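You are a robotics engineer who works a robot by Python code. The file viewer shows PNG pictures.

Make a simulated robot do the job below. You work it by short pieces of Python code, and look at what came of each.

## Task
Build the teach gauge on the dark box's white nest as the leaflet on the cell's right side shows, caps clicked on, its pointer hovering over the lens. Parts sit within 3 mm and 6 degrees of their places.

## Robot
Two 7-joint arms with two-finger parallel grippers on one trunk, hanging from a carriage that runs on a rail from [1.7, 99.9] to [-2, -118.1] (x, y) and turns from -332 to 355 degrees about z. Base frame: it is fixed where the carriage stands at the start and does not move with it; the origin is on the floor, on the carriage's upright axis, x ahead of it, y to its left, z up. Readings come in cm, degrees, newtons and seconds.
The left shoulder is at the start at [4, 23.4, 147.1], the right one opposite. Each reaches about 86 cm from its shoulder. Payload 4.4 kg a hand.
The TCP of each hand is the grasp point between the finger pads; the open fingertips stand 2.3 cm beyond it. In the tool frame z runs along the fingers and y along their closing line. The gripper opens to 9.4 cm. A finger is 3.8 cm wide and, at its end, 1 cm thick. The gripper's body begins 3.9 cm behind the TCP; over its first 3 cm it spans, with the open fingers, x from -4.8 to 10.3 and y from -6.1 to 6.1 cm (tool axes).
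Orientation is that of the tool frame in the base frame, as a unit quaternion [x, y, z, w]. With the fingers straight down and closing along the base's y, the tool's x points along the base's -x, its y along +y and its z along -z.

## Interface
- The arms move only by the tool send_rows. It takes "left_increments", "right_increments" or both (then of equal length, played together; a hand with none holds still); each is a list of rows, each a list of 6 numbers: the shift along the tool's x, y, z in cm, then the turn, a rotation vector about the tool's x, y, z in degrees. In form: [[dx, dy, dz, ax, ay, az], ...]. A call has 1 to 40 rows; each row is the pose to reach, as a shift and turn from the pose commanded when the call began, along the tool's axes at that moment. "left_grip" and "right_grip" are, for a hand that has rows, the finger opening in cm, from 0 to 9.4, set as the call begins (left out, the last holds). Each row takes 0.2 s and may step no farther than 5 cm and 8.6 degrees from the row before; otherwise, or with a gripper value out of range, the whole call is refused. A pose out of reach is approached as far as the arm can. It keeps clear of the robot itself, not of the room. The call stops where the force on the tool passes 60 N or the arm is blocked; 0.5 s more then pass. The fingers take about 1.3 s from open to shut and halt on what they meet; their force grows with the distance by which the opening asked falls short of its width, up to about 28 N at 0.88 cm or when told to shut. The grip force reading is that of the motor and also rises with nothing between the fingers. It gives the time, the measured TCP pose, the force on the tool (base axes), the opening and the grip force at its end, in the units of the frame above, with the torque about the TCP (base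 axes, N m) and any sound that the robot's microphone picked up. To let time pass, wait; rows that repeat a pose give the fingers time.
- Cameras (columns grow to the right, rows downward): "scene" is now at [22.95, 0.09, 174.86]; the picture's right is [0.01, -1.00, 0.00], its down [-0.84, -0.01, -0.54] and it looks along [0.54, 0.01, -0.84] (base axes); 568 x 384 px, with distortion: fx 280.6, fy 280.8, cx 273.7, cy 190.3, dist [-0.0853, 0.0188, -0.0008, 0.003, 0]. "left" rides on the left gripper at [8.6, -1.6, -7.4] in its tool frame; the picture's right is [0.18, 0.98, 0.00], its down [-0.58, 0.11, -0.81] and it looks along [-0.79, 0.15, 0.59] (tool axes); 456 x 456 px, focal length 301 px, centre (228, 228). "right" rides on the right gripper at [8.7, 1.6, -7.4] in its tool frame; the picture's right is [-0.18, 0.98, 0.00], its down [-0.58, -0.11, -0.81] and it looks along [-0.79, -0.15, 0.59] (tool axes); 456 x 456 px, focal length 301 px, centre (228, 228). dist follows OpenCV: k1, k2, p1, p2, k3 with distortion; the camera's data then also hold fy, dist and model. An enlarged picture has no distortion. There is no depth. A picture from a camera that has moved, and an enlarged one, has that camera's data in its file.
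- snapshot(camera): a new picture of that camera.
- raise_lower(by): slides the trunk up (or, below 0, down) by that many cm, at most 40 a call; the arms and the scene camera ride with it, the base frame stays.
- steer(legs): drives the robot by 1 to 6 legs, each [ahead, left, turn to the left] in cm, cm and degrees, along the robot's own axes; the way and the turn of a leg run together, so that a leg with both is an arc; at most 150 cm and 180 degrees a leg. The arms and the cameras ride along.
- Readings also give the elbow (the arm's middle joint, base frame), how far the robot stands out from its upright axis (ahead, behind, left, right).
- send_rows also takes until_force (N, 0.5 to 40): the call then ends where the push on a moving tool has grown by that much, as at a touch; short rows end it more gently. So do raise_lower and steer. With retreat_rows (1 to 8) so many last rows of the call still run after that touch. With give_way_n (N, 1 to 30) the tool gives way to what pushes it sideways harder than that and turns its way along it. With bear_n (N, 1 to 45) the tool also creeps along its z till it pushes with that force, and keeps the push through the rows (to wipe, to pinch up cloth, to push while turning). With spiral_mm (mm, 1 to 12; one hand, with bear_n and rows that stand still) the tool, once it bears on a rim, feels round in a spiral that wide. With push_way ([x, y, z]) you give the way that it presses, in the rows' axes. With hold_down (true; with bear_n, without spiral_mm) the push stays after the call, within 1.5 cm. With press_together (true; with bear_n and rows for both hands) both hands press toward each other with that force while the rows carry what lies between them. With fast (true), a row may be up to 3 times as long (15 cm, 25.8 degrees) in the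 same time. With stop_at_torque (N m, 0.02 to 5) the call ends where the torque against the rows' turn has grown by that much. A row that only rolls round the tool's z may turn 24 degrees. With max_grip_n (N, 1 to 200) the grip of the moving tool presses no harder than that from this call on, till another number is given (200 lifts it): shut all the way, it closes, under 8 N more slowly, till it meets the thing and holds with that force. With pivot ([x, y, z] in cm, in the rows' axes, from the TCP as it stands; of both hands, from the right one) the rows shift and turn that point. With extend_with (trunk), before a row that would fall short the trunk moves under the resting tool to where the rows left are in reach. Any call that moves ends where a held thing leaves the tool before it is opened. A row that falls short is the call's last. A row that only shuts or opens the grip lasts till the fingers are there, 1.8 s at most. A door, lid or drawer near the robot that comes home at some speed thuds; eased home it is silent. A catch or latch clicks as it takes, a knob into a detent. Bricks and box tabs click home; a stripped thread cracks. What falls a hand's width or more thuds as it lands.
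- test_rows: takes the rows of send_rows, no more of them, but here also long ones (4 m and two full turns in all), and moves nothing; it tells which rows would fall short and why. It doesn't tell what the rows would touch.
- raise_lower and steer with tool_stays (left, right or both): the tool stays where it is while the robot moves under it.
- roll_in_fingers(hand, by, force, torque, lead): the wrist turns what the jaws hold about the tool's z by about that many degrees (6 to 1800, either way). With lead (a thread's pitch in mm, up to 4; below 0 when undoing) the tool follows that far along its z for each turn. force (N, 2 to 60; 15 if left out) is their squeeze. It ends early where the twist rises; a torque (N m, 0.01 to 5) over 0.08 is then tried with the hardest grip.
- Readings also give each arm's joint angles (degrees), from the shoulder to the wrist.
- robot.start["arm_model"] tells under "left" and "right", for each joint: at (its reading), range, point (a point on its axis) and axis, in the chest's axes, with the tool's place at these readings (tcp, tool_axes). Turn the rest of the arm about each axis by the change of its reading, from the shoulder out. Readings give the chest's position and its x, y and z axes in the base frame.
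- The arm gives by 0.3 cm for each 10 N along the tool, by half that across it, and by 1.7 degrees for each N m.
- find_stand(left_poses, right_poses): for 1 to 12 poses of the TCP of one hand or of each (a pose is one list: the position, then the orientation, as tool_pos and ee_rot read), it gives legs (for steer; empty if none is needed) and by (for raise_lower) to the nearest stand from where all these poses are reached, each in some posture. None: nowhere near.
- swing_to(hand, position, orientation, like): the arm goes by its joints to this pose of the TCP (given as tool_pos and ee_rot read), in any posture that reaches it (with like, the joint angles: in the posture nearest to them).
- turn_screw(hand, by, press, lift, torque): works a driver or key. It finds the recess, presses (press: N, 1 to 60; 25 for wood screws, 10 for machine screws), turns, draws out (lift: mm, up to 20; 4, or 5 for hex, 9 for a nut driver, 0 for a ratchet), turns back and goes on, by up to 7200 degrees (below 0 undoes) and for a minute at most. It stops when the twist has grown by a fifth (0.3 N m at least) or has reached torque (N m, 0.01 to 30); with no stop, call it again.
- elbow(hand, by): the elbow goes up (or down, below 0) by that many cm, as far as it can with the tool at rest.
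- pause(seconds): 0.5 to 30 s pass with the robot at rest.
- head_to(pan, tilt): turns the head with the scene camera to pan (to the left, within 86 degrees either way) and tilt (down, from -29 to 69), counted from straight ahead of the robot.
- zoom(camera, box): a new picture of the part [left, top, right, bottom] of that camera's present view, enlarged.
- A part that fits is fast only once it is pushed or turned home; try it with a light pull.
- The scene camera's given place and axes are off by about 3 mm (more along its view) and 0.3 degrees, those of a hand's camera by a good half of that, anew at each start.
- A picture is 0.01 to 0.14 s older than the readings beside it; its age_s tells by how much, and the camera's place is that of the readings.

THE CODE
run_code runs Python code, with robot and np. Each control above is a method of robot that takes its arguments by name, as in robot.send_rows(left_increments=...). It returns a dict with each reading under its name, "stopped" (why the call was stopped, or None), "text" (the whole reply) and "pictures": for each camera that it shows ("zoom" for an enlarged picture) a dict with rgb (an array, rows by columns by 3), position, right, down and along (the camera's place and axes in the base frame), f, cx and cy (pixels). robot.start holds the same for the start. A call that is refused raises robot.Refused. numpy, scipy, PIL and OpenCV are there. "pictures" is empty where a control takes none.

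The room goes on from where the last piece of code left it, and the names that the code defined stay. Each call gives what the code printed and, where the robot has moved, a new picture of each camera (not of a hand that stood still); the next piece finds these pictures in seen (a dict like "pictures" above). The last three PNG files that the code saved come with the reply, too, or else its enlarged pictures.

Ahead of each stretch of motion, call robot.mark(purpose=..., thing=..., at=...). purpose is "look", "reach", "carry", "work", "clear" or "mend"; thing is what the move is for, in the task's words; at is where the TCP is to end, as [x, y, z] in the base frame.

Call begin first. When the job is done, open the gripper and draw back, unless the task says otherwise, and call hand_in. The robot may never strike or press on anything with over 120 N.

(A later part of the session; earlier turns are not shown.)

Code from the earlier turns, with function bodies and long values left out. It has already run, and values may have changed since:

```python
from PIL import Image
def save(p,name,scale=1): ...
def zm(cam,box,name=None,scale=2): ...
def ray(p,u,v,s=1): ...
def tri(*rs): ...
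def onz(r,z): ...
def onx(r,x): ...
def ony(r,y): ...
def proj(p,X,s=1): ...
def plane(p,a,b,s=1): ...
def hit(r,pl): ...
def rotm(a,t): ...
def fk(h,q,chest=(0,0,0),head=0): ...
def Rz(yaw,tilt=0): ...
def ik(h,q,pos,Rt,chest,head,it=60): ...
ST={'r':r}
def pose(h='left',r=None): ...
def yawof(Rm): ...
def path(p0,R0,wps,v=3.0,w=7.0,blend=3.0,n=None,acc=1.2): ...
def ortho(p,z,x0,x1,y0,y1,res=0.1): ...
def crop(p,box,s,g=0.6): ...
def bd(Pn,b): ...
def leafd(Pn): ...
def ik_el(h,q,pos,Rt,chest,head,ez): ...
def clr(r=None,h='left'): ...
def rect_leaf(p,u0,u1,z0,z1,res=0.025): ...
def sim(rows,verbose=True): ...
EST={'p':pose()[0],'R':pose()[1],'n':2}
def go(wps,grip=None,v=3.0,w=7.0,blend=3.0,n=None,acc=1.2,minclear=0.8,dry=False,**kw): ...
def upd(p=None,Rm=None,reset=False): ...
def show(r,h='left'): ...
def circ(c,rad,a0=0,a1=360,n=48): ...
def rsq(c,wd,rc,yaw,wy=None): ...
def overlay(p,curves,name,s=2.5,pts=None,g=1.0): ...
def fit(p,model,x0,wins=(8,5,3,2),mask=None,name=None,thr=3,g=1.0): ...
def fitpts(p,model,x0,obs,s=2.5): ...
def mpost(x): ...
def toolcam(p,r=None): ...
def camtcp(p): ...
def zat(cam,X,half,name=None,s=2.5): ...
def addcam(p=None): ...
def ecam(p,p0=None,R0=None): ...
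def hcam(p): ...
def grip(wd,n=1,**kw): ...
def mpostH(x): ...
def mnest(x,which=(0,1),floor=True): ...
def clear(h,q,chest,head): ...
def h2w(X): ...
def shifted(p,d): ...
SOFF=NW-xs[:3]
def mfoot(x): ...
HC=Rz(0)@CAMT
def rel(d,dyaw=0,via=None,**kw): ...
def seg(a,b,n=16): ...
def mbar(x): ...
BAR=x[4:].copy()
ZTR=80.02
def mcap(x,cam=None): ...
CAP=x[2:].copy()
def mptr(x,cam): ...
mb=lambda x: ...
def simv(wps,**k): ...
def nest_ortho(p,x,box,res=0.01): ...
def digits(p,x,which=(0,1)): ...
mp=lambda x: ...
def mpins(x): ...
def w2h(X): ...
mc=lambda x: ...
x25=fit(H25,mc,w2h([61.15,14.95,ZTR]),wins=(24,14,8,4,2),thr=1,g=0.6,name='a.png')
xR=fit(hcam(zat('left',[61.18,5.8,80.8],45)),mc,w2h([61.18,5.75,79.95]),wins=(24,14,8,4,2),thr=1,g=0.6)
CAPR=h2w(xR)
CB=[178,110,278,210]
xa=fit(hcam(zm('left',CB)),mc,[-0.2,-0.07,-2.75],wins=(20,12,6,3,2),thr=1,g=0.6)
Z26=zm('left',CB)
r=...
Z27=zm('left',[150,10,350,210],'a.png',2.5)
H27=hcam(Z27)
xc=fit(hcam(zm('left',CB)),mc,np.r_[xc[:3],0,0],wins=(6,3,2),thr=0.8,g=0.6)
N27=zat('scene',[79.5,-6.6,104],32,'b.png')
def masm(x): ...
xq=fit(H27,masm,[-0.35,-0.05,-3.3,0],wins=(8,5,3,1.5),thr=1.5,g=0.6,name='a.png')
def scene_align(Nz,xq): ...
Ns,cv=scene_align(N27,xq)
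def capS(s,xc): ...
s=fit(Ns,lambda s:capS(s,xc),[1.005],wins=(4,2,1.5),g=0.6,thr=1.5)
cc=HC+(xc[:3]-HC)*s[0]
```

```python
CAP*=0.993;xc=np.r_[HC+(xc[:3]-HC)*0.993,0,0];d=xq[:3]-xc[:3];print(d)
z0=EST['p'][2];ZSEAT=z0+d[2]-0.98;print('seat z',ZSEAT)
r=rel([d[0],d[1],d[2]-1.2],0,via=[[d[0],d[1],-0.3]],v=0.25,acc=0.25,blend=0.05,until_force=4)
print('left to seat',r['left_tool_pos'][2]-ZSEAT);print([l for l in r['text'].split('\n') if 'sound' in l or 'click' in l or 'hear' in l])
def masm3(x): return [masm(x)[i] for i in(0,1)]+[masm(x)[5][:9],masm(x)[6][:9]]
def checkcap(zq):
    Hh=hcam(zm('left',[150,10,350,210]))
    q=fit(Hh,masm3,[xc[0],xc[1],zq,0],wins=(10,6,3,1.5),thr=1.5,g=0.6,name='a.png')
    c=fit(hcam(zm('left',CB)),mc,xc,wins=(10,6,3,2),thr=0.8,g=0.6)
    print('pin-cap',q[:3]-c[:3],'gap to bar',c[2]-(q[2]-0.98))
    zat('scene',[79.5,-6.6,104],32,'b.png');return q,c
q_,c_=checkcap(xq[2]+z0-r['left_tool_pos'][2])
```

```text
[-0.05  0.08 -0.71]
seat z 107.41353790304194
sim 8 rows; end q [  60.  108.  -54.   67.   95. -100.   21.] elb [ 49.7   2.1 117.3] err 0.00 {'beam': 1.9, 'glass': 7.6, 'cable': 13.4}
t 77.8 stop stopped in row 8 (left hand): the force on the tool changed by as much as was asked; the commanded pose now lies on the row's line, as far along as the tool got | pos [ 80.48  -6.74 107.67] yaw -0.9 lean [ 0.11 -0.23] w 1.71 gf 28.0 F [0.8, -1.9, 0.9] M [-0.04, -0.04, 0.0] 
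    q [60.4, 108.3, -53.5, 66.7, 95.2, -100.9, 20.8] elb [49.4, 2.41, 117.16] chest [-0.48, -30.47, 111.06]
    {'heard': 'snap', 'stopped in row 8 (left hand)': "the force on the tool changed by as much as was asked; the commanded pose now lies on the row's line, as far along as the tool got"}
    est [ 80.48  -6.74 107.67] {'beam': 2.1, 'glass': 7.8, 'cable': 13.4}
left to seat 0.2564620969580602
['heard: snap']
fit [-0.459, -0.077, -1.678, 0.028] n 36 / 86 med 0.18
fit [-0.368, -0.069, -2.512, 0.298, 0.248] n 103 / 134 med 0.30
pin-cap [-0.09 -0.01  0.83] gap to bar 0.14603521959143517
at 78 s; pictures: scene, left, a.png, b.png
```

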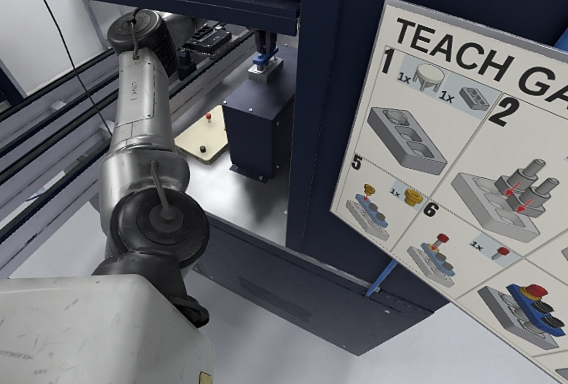

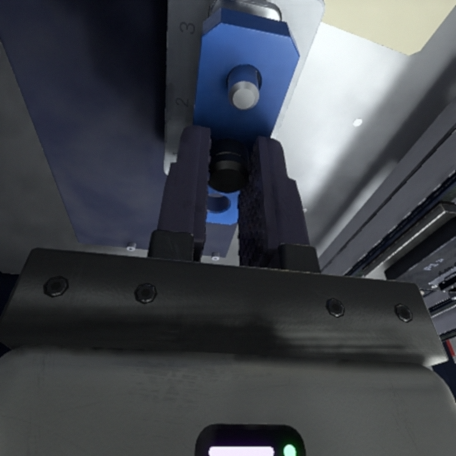

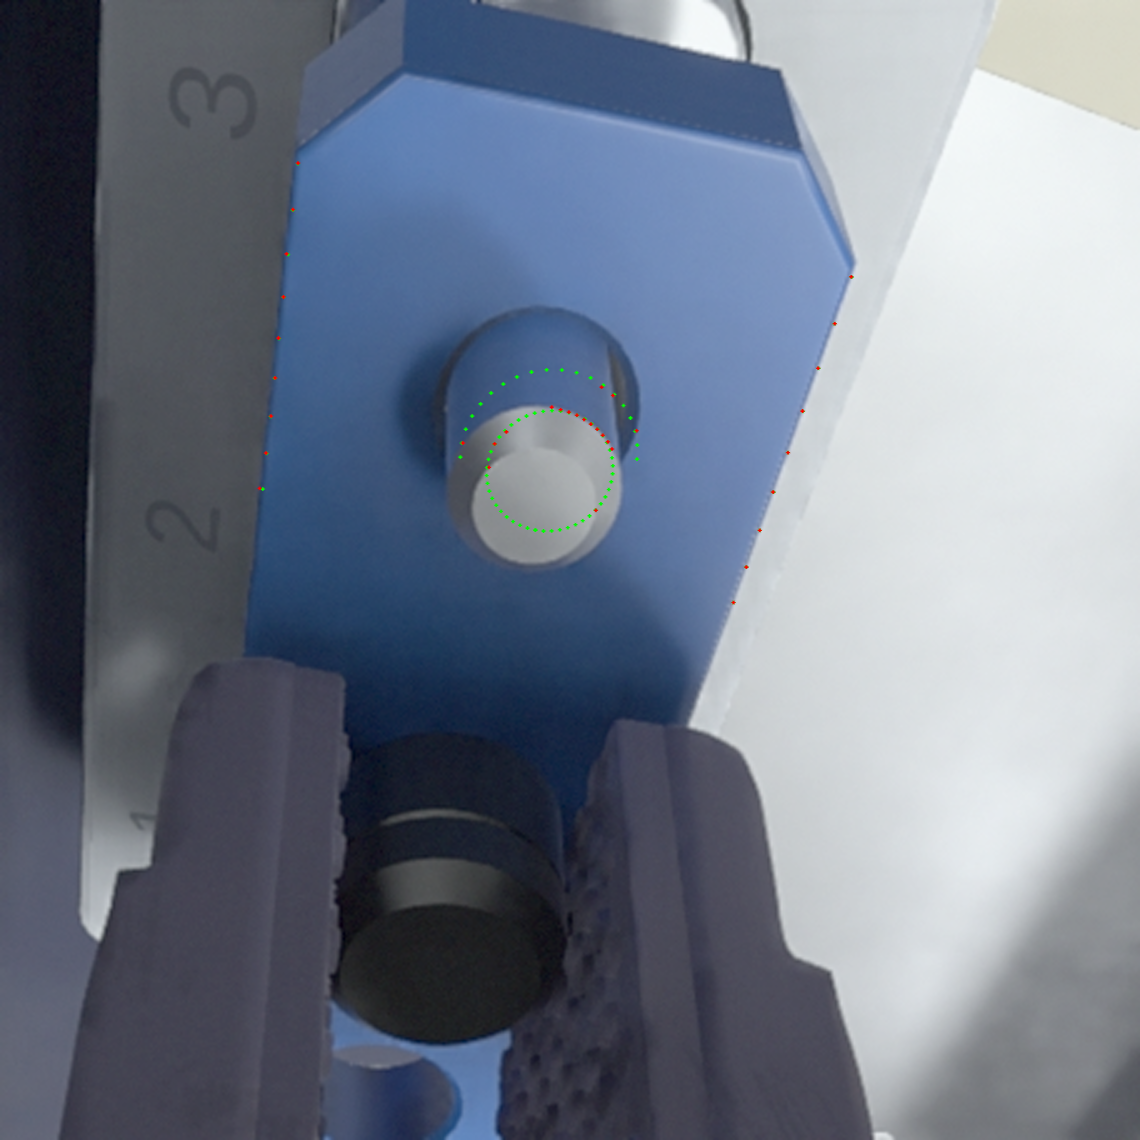

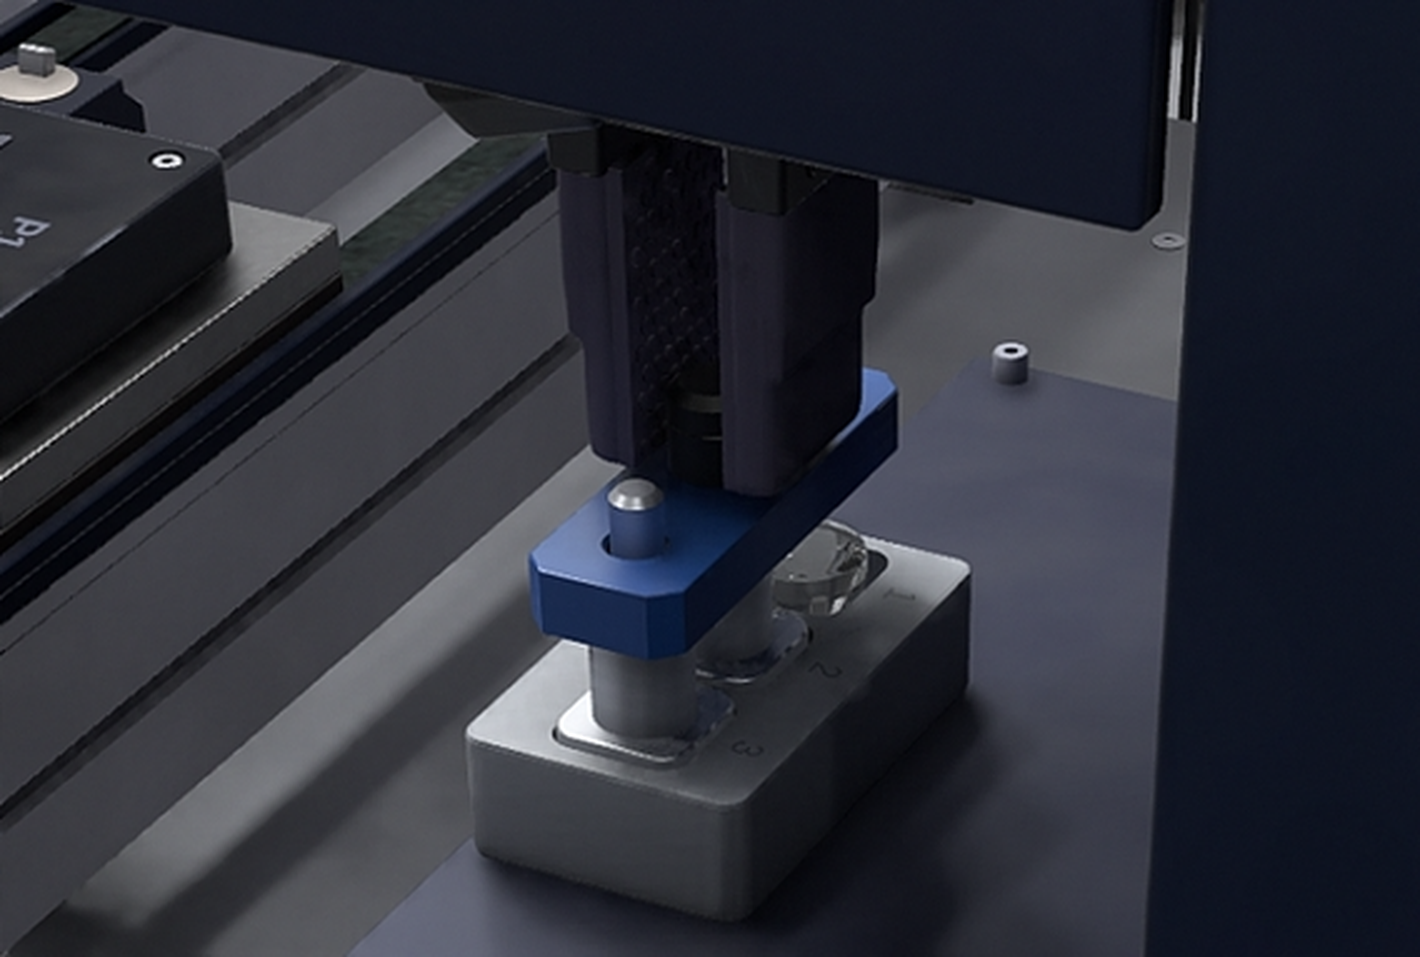

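```python
robot.mark(purpose='work',thing='first cap',at=[80.5,-6.8,107.5])
SB=[216,30,312,95]
A0=zm('scene',SB)
r=rel([0.02,-0.04,-0.8],0,v=0.12,acc=0.12,until_force=12)
print('left to seat',r['left_tool_pos'][2]-ZSEAT)
def checkcap(x0):
    Hh=hcam(zm('left',[150,10,350,210]))
    q=fit(Hh,masm3,x0,wins=(10,6,3,1.5),thr=1.5,g=0.6,name='a.png')
    c=fit(hcam(zm('left',CB)),mc,xc,wins=(10,6,3,2),thr=0.8,g=0.6)
    print('pin-cap',q[:3]-c[:3],'gap to bar',c[2]-(q[2]-0.98));return q,c
q_,c_=checkcap([-0.28,-0.1,-1.6,0])
A1=zm('scene',SB,'b.png',2.5)
```

```text
sim 7 rows; end q [  61.  109.  -55.   67.   96. -100.   21.] elb [ 49.6   2.3 117.3] err 0.00 {'beam': 2.0, 'glass': 7.8, 'cable': 13.1}
t 79.6 stop stopped in row 6 (left hand): the force on the tool changed by as much as was asked; the commanded pose now lies on the row's line, as far along as the tool got | pos [ 80.52  -6.73 107.66] yaw -0.9 lean [-0.   -0.11] w 1.71 gf 28.4 F [-1.3, -1.5, 2.8] M [-0.01, 0.03, 0.01] 
    q [60.3, 108.2, -53.4, 66.5, 95.1, -100.9, 20.8] elb [49.54, 2.05, 117.35] chest [-0.47, -30.44, 111.05]
    {'stopped in row 6 (left hand)': "the force on the tool changed by as much as was asked; the commanded pose now lies on the row's line, as far along as the tool got"}
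    est [ 80.52  -6.73 107.66] {'beam': 2.1, 'glass': 7.8, 'cable': 13.5}
left to seat 0.2464620969580551
fit [-0.335, -0.047, -1.636, 1.219] n 71 / 86 med 0.17
fit [-0.366, -0.067, -2.516, 0.331, 0.47] n 103 / 134 med 0.32
pin-cap [0.03 0.02 0.88] gap to bar 0.10018595254539342
at 80 s; pictures: scene, a.png, b.png
```

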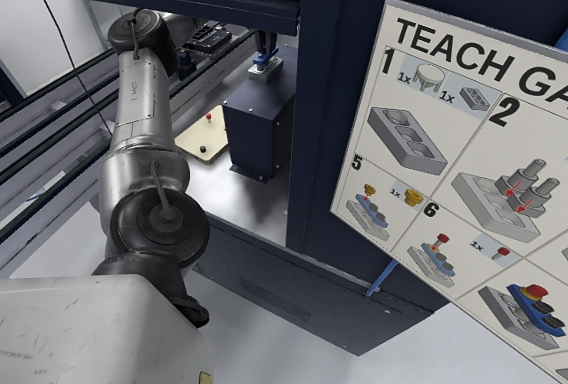

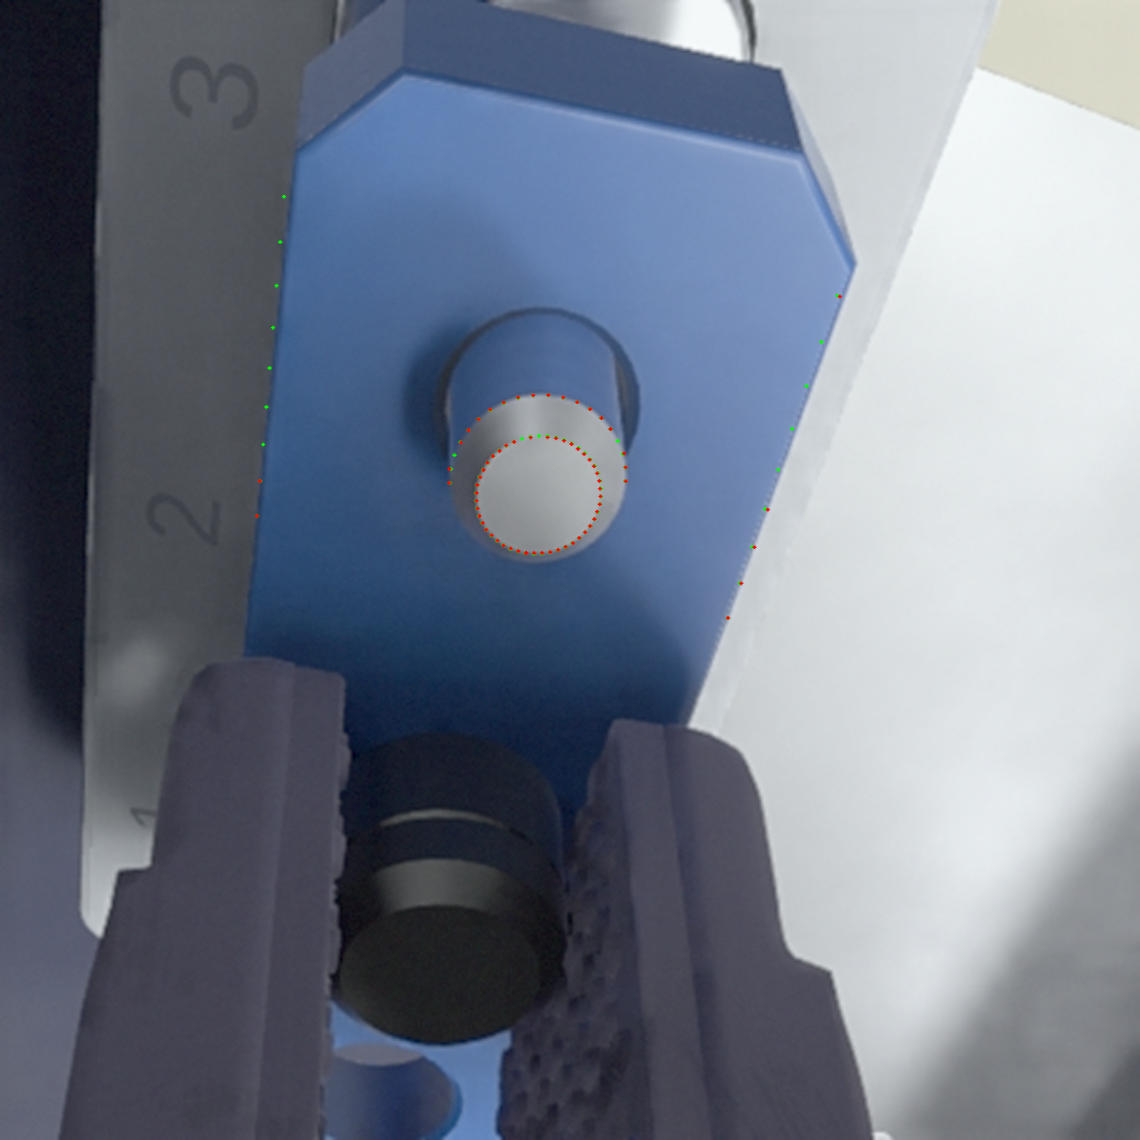

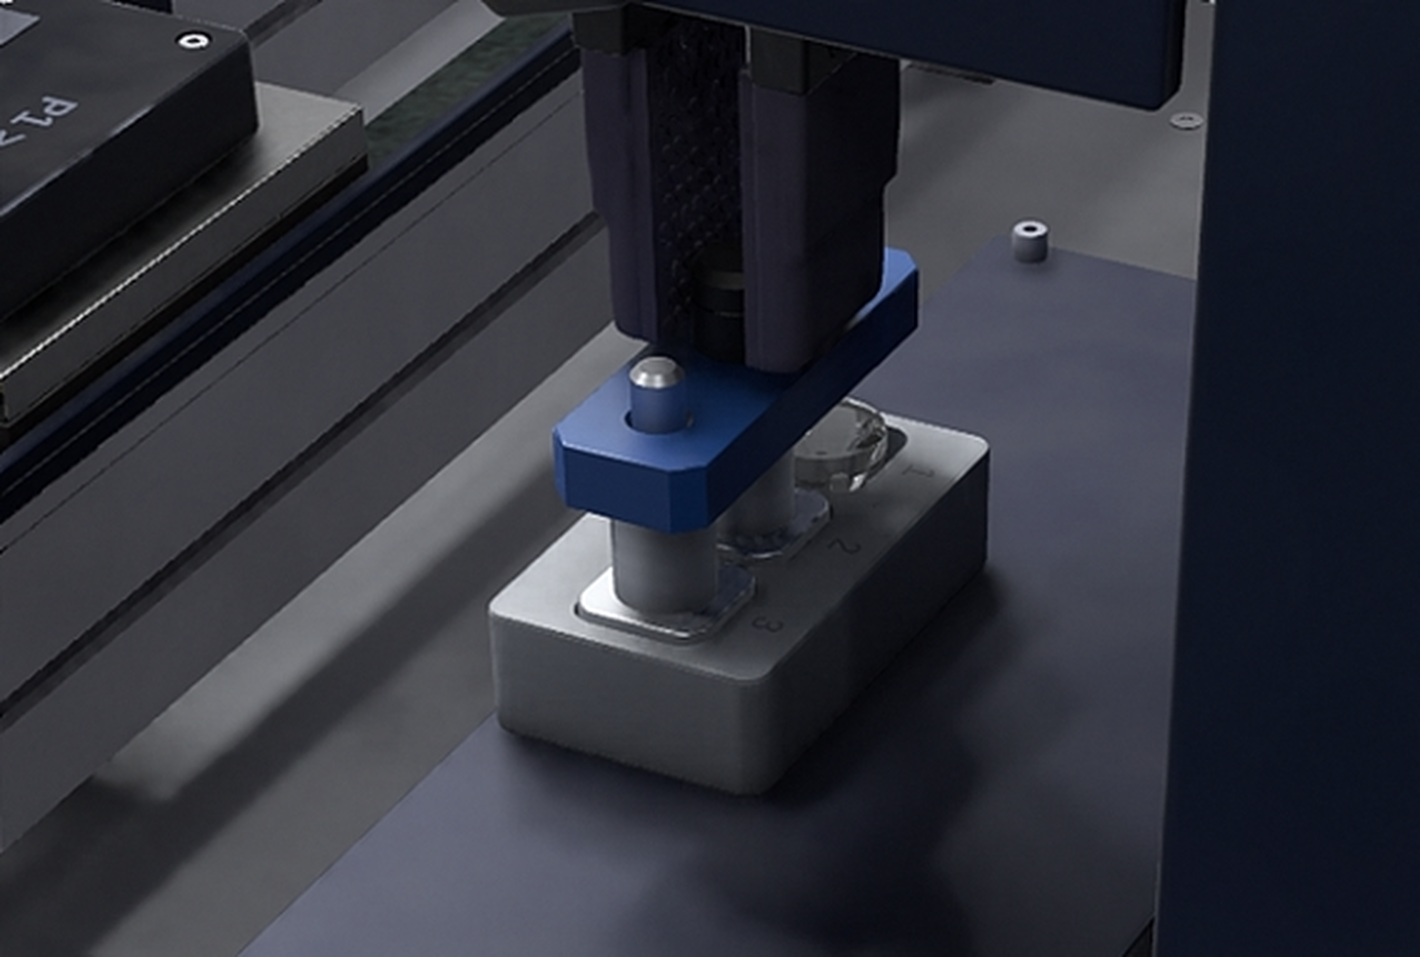

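```python
r=rel([-0.02,-0.03,0.4],0,v=0.2,acc=0.2,until_force=8)
A2=zm('scene',SB)
im=np.hstack([np.asarray(a['rgb'])[60:300,190:400] for a in(A1,A2)])
Image.fromarray((255*(im/255.)**0.6).astype('uint8')).resize((1470,840),Image.LANCZOS).save('b.png')
zm('left',[150,10,350,210],'a.png',2.5);
```

```text
sim 3 rows; end q [  60.  108.  -53.   66.   95. -102.   21.] elb [ 49.8   2.1 117.4] err 0.00 {'beam': 2.0, 'glass': 7.7, 'cable': 13.3}
t 80.5 stop None | pos [ 80.38  -6.97 107.84] yaw -0.9 lean [ 0.11 -0.  ] w 1.71 gf 28.4 F [0.3, 0.2, -1.7] M [0.01, -0.03, -0.01] 
    q [60.1, 108.2, -52.5, 66.7, 94.8, -101.5, 21.0] elb [49.54, 2.05, 117.35] chest [-0.51, -30.44, 111.06]
    est [ 80.44  -6.86 107.95] {'beam': 2.0, 'glass': 7.8, 'cable': 13.5}
at 81 s; pictures: scene, left, b.png, a.png
```

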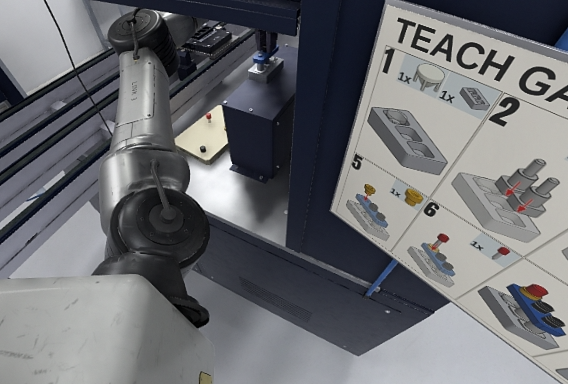

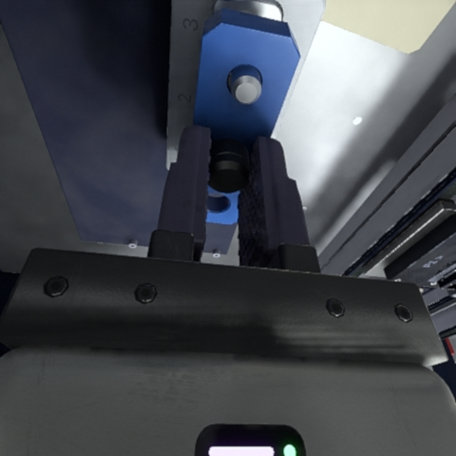

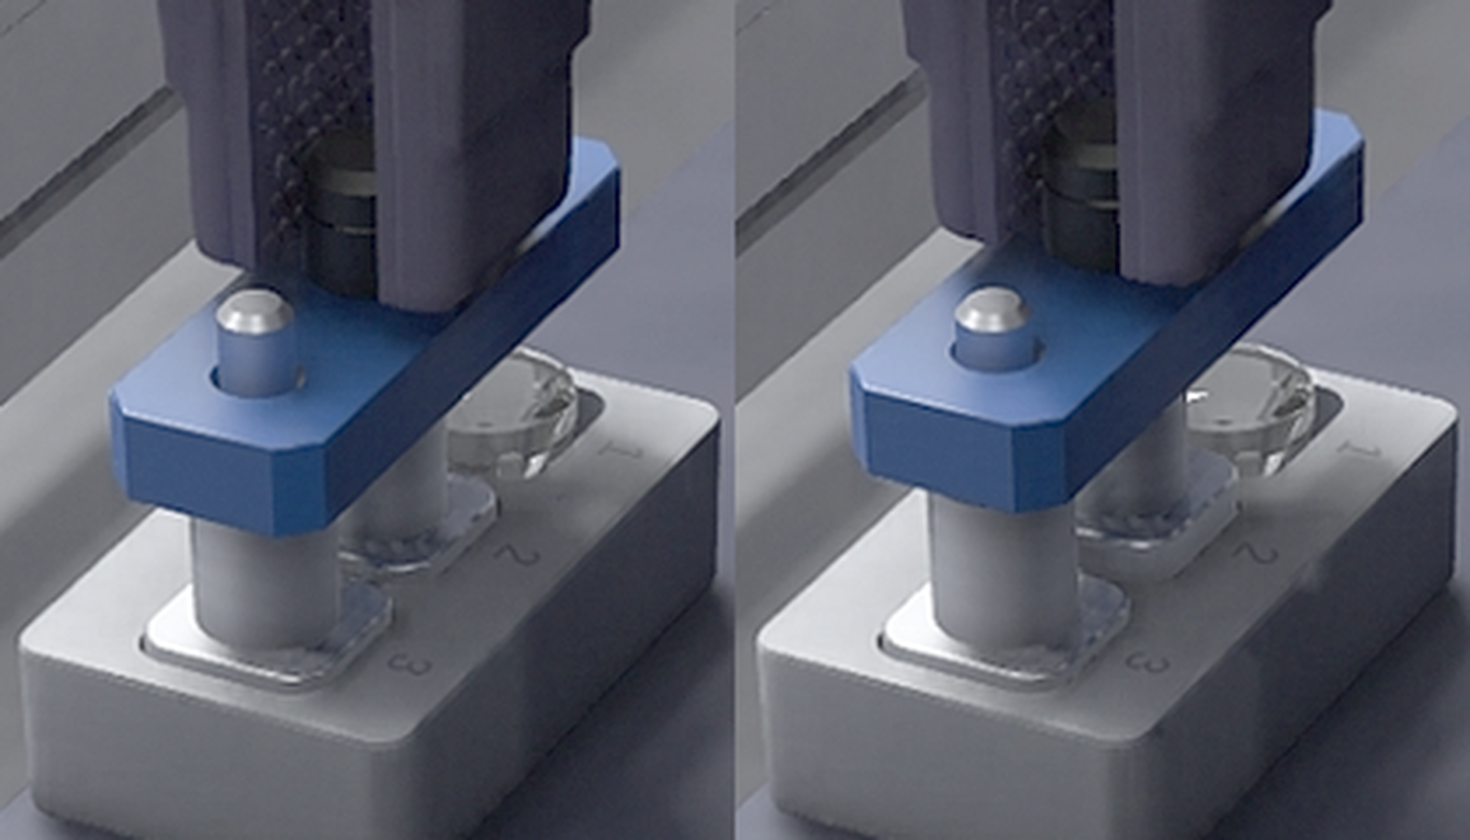

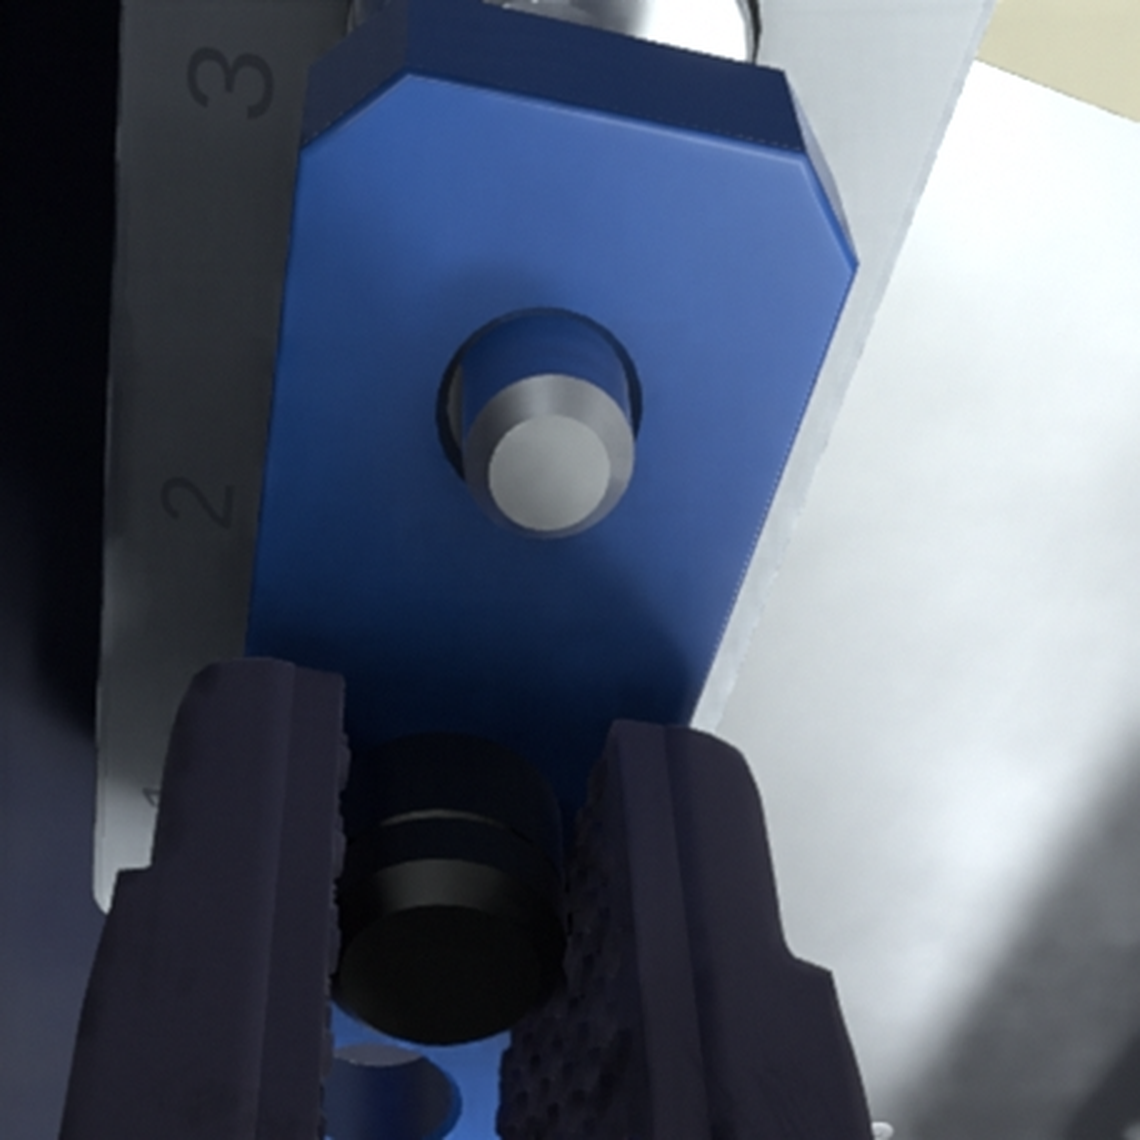

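```python
r=rel([0,0.01,-0.42],0,v=0.2,acc=0.2,until_force=4)
A3=zm('scene',SB)
robot.mark(purpose='clear',thing='first cap',at=[80.8,-6.8,109.4])
r=grip(3.0)
robot.mark(purpose='reach',thing='second cap',at=[61.4,5.8,82.8])
p=EST['p'].copy()
r=go([([p[0]+0.5,p[1],109.45],Rz(-1)),([81.3,-3,109.2],Rz(-1)),([79.5,4,101.5],Rz(-1)),([74,6,94.5],Rz(-1)),([62.4,5.8,89],Rz(-1)),([61.4,5.8,86],Rz(-1))],blend=[0.5,2,3,4,2],acc=0.8)
Z28=zat('left',[61.17,5.7,80.8],45);addcam(Z28)
x28=fit(hcam(Z28),mc,w2h([61.15,5.75,ZTR]),wins=(24,14,8,4,2),thr=1,g=0.6,name='a.png');print(h2w(x28))
zm('scene',SB,'b.png',2.5);
```

```text
sim 3 rows; end q [  61.  109.  -54.   67.   95. -100.   21.] elb [ 49.6   2.2 117.4] err 0.00 {'beam': 2.0, 'glass': 7.7, 'cable': 13.2}
t 81.5 stop None | pos [ 80.39  -6.89 107.54] yaw -0.9 lean [ 0.11 -0.  ] w 1.71 gf 28.2 F [1.0, 0.7, 0.3] M [-0.03, -0.05, 0.01] 
    q [60.3, 108.3, -53.4, 66.9, 95.1, -100.9, 21.1] elb [49.5, 2.37, 117.48] chest [-0.5, -30.45, 111.06]
    est [ 80.42  -6.87 107.53] {'beam': 2.1, 'glass': 7.8, 'cable': 13.4}
t 82.3 stop None | pos [ 80.39  -6.88 107.55] yaw -0.9 lean [ 0.11 -0.  ] w 2.99 gf 0.0 F [0.3, 0.4, -0.1] M [0.04, 0.0, 0.01] 
    q [60.4, 108.3, -53.4, 66.9, 95.2, -100.9, 21.1] elb [49.5, 2.37, 117.48] chest [-0.5, -30.45, 111.06]
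    {'left_mean force': [0.18, 0.03, 0.01], 'right_mean force': [-0.12, -0.17, -0.15]}
sim 17 rows; end q [  77.  138. -106.  101.   96.  -64.   20.] elb [ 32.8  13.3 116.3] err 0.00 {'beam': 1.2, 'glass': 6.9, 'cable': 3.7, 'post': 14.0, 'box': 3.9}
t 86.2 stop None | pos [61.4   6.06 86.37] yaw -0.9 lean [ 0.11 -0.  ] w 2.99 gf 0.0 F [-0.4, 0.0, 0.2] M [-0.02, -0.03, -0.01] 
    q [75.4, 137.8, -105.5, 101.0, 96.6, -63.2, 19.2] elb [33.02, 13.27, 116.79] chest [-0.45, -30.57, 111.13]
    est [61.4   5.88 86.11] {'cable': 3.8, 'box': 3.9, 'beam': 7.4}
fit [-0.439, -0.336, -6.142] n 128 / 134 med 0.20
[60.96  5.55 79.97]
at 86 s; pictures: scene, left, a.png, b.png
```

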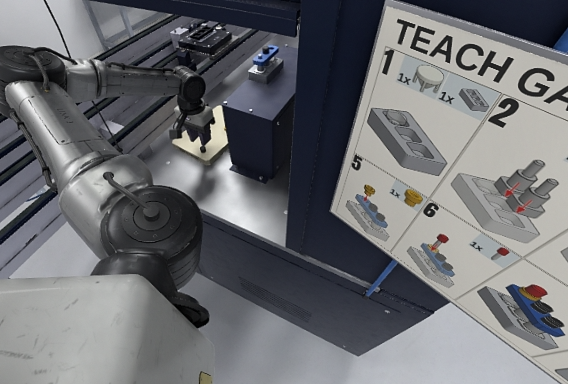

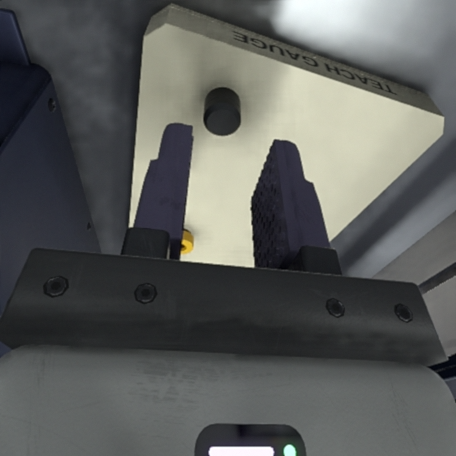

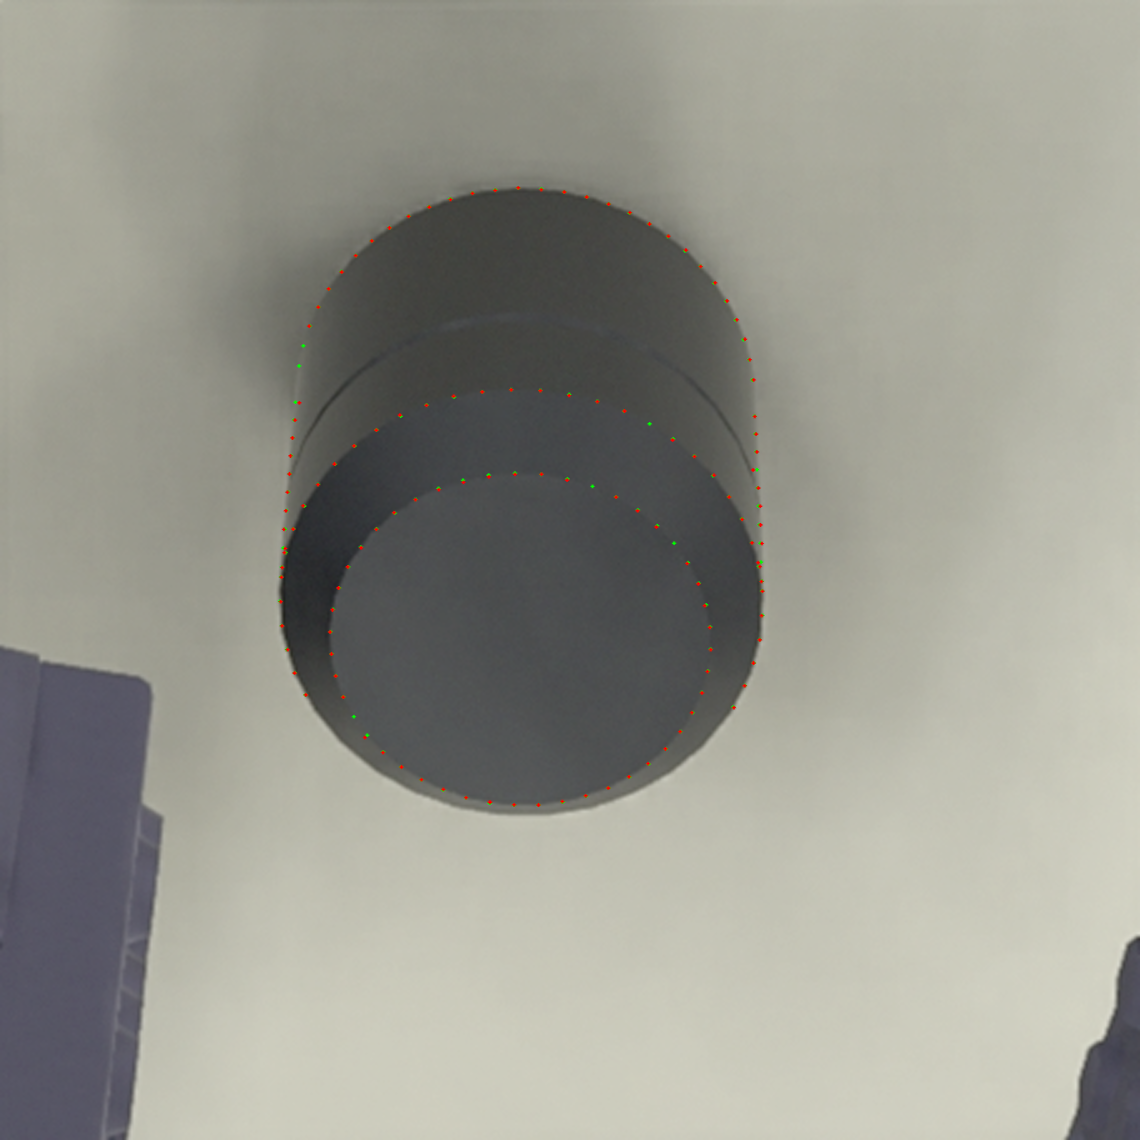

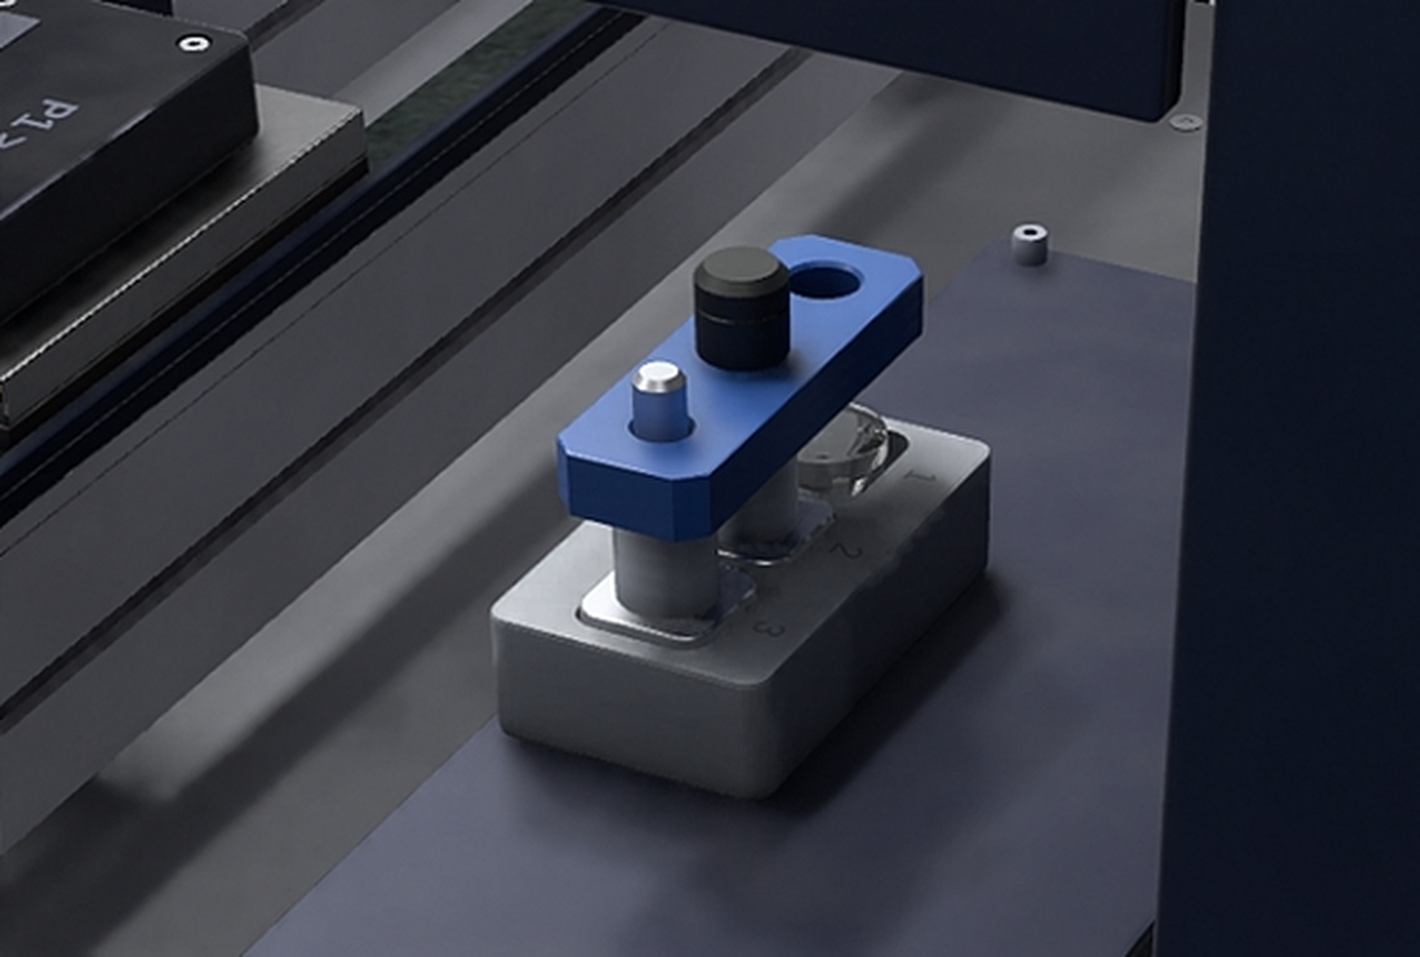

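```python
r=rel(x28-[-0.1,-0.07,-2.68],0,v=1.5,acc=0.6)
xa=fit(hcam(zm('left',CB)),mc,[-0.1,-0.07,-2.65],wins=(20,12,6,3,2),thr=1,g=0.6)
assert abs(xa[1]+0.07)<0.25 and r['stopped'] is None and abs(r['left_force'][2])<3
r=grip(0)
xc=fit(hcam(zm('left',CB)),mc,np.r_[xa[0],-0.07,xa[2]],wins=(10,6,3,2),thr=0.8,g=0.6,name='a.png')
T=np.array([76.95-xc[0],-6.78,105.85+0.55-xc[2]])
W=[([62.2,5.7,88],Rz(-1)),([75,5.5,94.5],Rz(-1)),([77.3,2.5,102.5],Rz(-1)),([T[0],-2.5,T[2]],Rz(-1)),(T,Rz(-1))]
simv(W,blend=[2.5,4,3,2])
```

```text
sim 5 rows; end q [  78.  137. -111.  100.   94.  -59.   20.] elb [ 33.6  13.  115.4] err 0.00 {'cable': 3.7, 'box': 3.4, 'beam': 7.6}
t 87.5 stop None | pos [61.05  5.83 82.58] yaw -1.0 lean [ 0.11 -0.  ] w 2.99 gf 0.1 F [0.9, -0.1, 0.6] M [0.04, -0.01, 0.03] 
    q [77.5, 135.9, -111.5, 100.4, 94.3, -58.7, 20.6] elb [33.95, 13.29, 115.04] chest [-0.46, -30.58, 111.13]
    est [61.06  5.68 82.63] {'box': 3.0, 'cable': 3.9, 'beam': 8.0}
fit [-0.072, 0.011, -2.51] n 125 / 134 med 0.20
t 88.5 stop None | pos [61.05  5.83 82.58] yaw -1.5 lean [ 0.11 -0.12] w 1.71 gf 28.3 F [-0.3, -0.1, 0.0] M [-0.01, 0.02, -0.01] 
    q [77.5, 135.9, -111.5, 100.3, 94.3, -58.7, 20.1] elb [33.95, 13.29, 115.04] chest [-0.47, -30.57, 111.13]
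    {'left_mean force': [-0.02, -0.04, 0.02], 'right_mean force': [-0.07, 0.15, -0.07]}
fit [-0.061, -0.077, -2.512] n 100 / 134 med 0.25
[61.3  5.8 83.5] -1 [  77.  137. -110.  100.   95.  -60.   19.] [ 33.7  13.  115.8] {'box': 3.5, 'cable': 3.8, 'beam': 8.1}
[61.7  5.8 85.5] -1 [  76.  137. -107.  100.   97.  -62.   19.] [ 33.4  12.9 116.6] {'box': 3.8, 'cable': 3.8, 'beam': 7.6}
[62.8  5.8 87.9] -1 [  74.  137. -103.   99.   99.  -65.   18.] [ 33.7  12.7 117.4] {'cable': 3.9, 'box': 4.7, 'beam': 6.4}
[65.1  5.8 89.5] -1 [  74.  135. -100.   95.  100.  -68.   16.] [ 35.3  12.1 117.4] {'cable': 4.2, 'box': 5.5, 'beam': 5.5}
[67.8  5.7 90.8] -1 [ 73. 131. -97.  90. 102. -70.  15.] [ 37.2  11.3 117.3] {'beam': 4.5, 'cable': 4.8, 'box': 6.2}
[70.4  5.7 92.1] -1 [ 73. 128. -94.  84. 103. -73.  13.] [ 39.2  10.4 117.1] {'beam': 3.5, 'cable': 5.6, 'box': 7.1}
[72.9  5.5 93.5] -1 [ 72. 125. -92.  79. 104. -76.  11.] [ 41.2   9.3 116.9] {'beam': 2.9, 'cable': 6.3, 'box': 8.0}
[74.7  5.1 95.4] -1 [ 70. 122. -88.  74. 104. -79.  10.] [ 42.6   8.3 117.1] {'beam': 2.4, 'cable': 6.9, 'glass': 8.7}
[75.9  4.3 97.8] -1 [ 69. 121. -83.  72. 104. -82.  10.] [ 43.6   7.6 117.5] {'beam': 1.9, 'cable': 7.5, 'glass': 8.0}
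[ 76.7   3.3 100.4] -1 [ 66. 120. -78.  71. 104. -86.  10.] [ 44.2   7.  118.1] {'beam': 1.3, 'glass': 7.3, 'cable': 8.1}
[ 77.1   2.  103. ] -1 [ 64. 119. -72.  70. 103. -89.  12.] [ 44.7   6.5 118.8] {'beam': 0.6, 'glass': 6.5, 'cable': 8.6}
[ 77.1   0.3 105.3] -1 [ 62. 119. -67.  71. 103. -92.  14.] [ 44.9   6.1 119.4] {'beam': -0.0, 'glass': 5.8, 'cable': 9.0}
[ 77.   -1.5 107.6] -1 [ 60. 118. -62.  72. 103. -95.  16.] [ 45.3   5.6 120.1] {'beam': -0.7, 'glass': 5.2, 'cable': 9.5}
[ 76.9  -3.8 108.9] -1 [ 59. 118. -58.  74. 103. -97.  20.] [ 45.8   5.1 120.3] {'beam': -0.9, 'glass': 4.8, 'cable': 10.0}
[ 76.9  -5.7 108.9] -1 [ 58. 117. -57.  76. 102. -97.  23.] [ 46.2   4.7 120.3] {'beam': -0.9, 'glass': 4.9, 'cable': 10.4}
[ 76.9  -6.7 108.9] -1 [ 58. 116. -56.  77. 102. -97.  24.] [ 46.5   4.5 120.2] {'beam': -0.8, 'glass': 4.9, 'cable': 10.6}
at 89 s; pictures: scene, left, a.png
```

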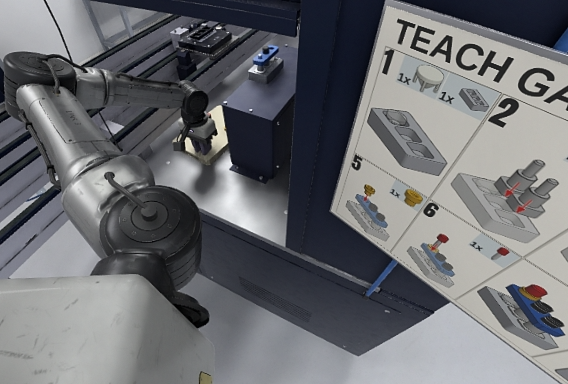

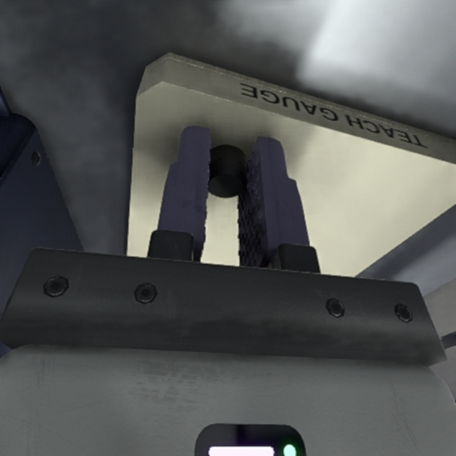

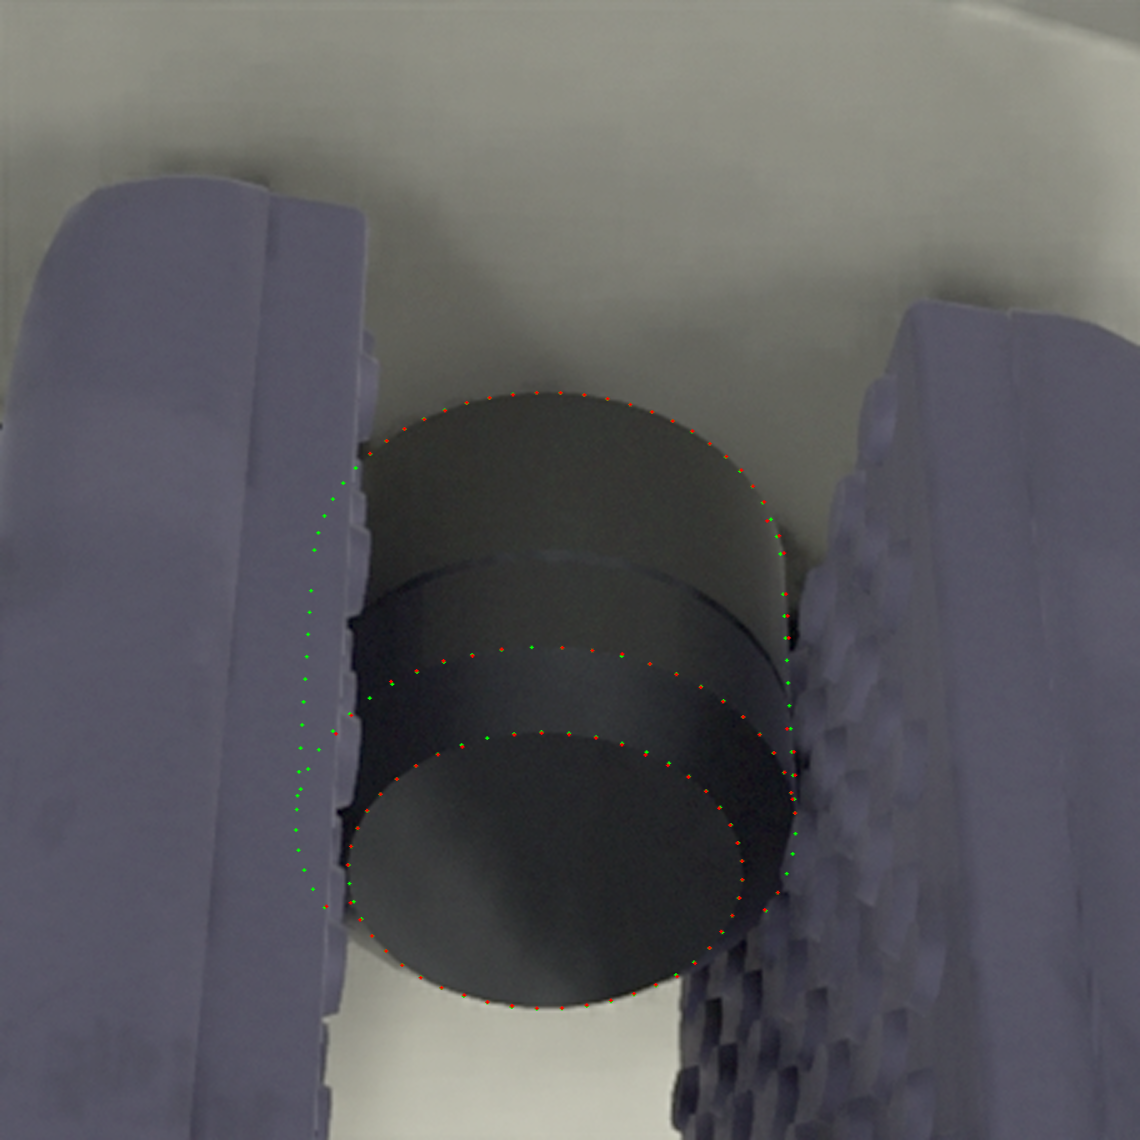

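```python
robot.mark(purpose='carry',thing='second cap',at=[77.0,-6.8,107.5])
r=robot.elbow(hand='left',by=-6);ST['r']=r;show(r);upd(EST['p'],EST['R'])
W=[([62.2,5.7,88],Rz(-1)),([75,5.5,94.5],Rz(-1)),([77.0,2.0,102.5],Rz(-1)),([76.7,-3,T[2]],Rz(-1)),(T,Rz(-1))]
r=go(W,blend=[2.5,4,3,1.8])
Z29=zm('left',[150,30,350,230],'a.png',2.5);addcam(Z29);H29=hcam(Z29)
xc=fit(hcam(zm('left',CB)),mc,np.r_[xc[:3],0,0],wins=(6,3,2),thr=0.8,g=0.6)
def mnear(x):  # x: near pin top centre
    hz=-0.98;hw=BAR[2];Rm=rotm([0,0,1],np.radians(x[3]))
    Cs=[circ([0,0,-0.15],0.495,120,260,30),circ([0,0,hz],0.6,110,270,20),seg([-0.9,hw,hz],[0,hw,hz],10),seg([-0.9,-hw,hz],[-0.4,-hw,hz],8),seg([-1.575,-0.85,hz],[-1.575,0.85,hz],10)]
    return [C@Rm.T+x[:3] for C in Cs]
xq=fit(H29,mnear,np.r_[w2h([76.95,-6.85,105.85]),0],wins=(10,6,3,1.5),thr=1.5,g=0.6,name='a.png');print('offset',xq[:3]-xc[:3])
print(digits(H29,np.r_[xc[0]+3.2,xc[1],xq[2]-4.38,0],which=(0,)))
zm('scene',SB,'b.png',2.5);
```

```text
t 89.5 stop None | pos [61.03  5.81 82.59] yaw -1.5 lean [ 0.11 -0.12] w 1.71 gf 28.4 F [-0.7, 0.5, 0.4] M [-0.06, 0.01, -0.02] 
    q [90.7, 139.7, -109.8, 100.5, 85.9, -70.9, 20.1] elb [31.37, 14.34, 109.47] chest [-0.54, -30.44, 110.94]
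sim 16 rows; end q [  67.  113.  -57.   76.   96. -103.   25.] elb [ 47.2   4.6 117.4] err 0.00 {'box': 3.5, 'cable': 3.3, 'conv': 13.1, 'beam': 1.6, 'glass': 7.7}
t 93.1 stop None | pos [ 77.15  -6.91 108.85] yaw -1.1 lean [-0.34  0.12] w 1.71 gf 28.7 F [0.6, 0.5, -0.6] M [0.0, 0.01, -0.01] 
    q [64.8, 112.7, -56.0, 75.6, 96.7, -102.8, 25.3] elb [47.65, 4.27, 117.49] chest [-0.51, -30.43, 110.95]
    est [ 77.05  -6.82 108.89] {'beam': 1.6, 'glass': 7.4, 'cable': 10.9}
fit [-0.061, -0.073, -2.508, 0.196, -0.008] n 104 / 134 med 0.21
fit [-0.558, -0.006, -2.491, -0.67] n 54 / 78 med 0.26
offset [-0.5   0.07  0.02]
[[-0.39  0.14  0.95]]
at 93 s; pictures: scene, left, a.png, b.png
```

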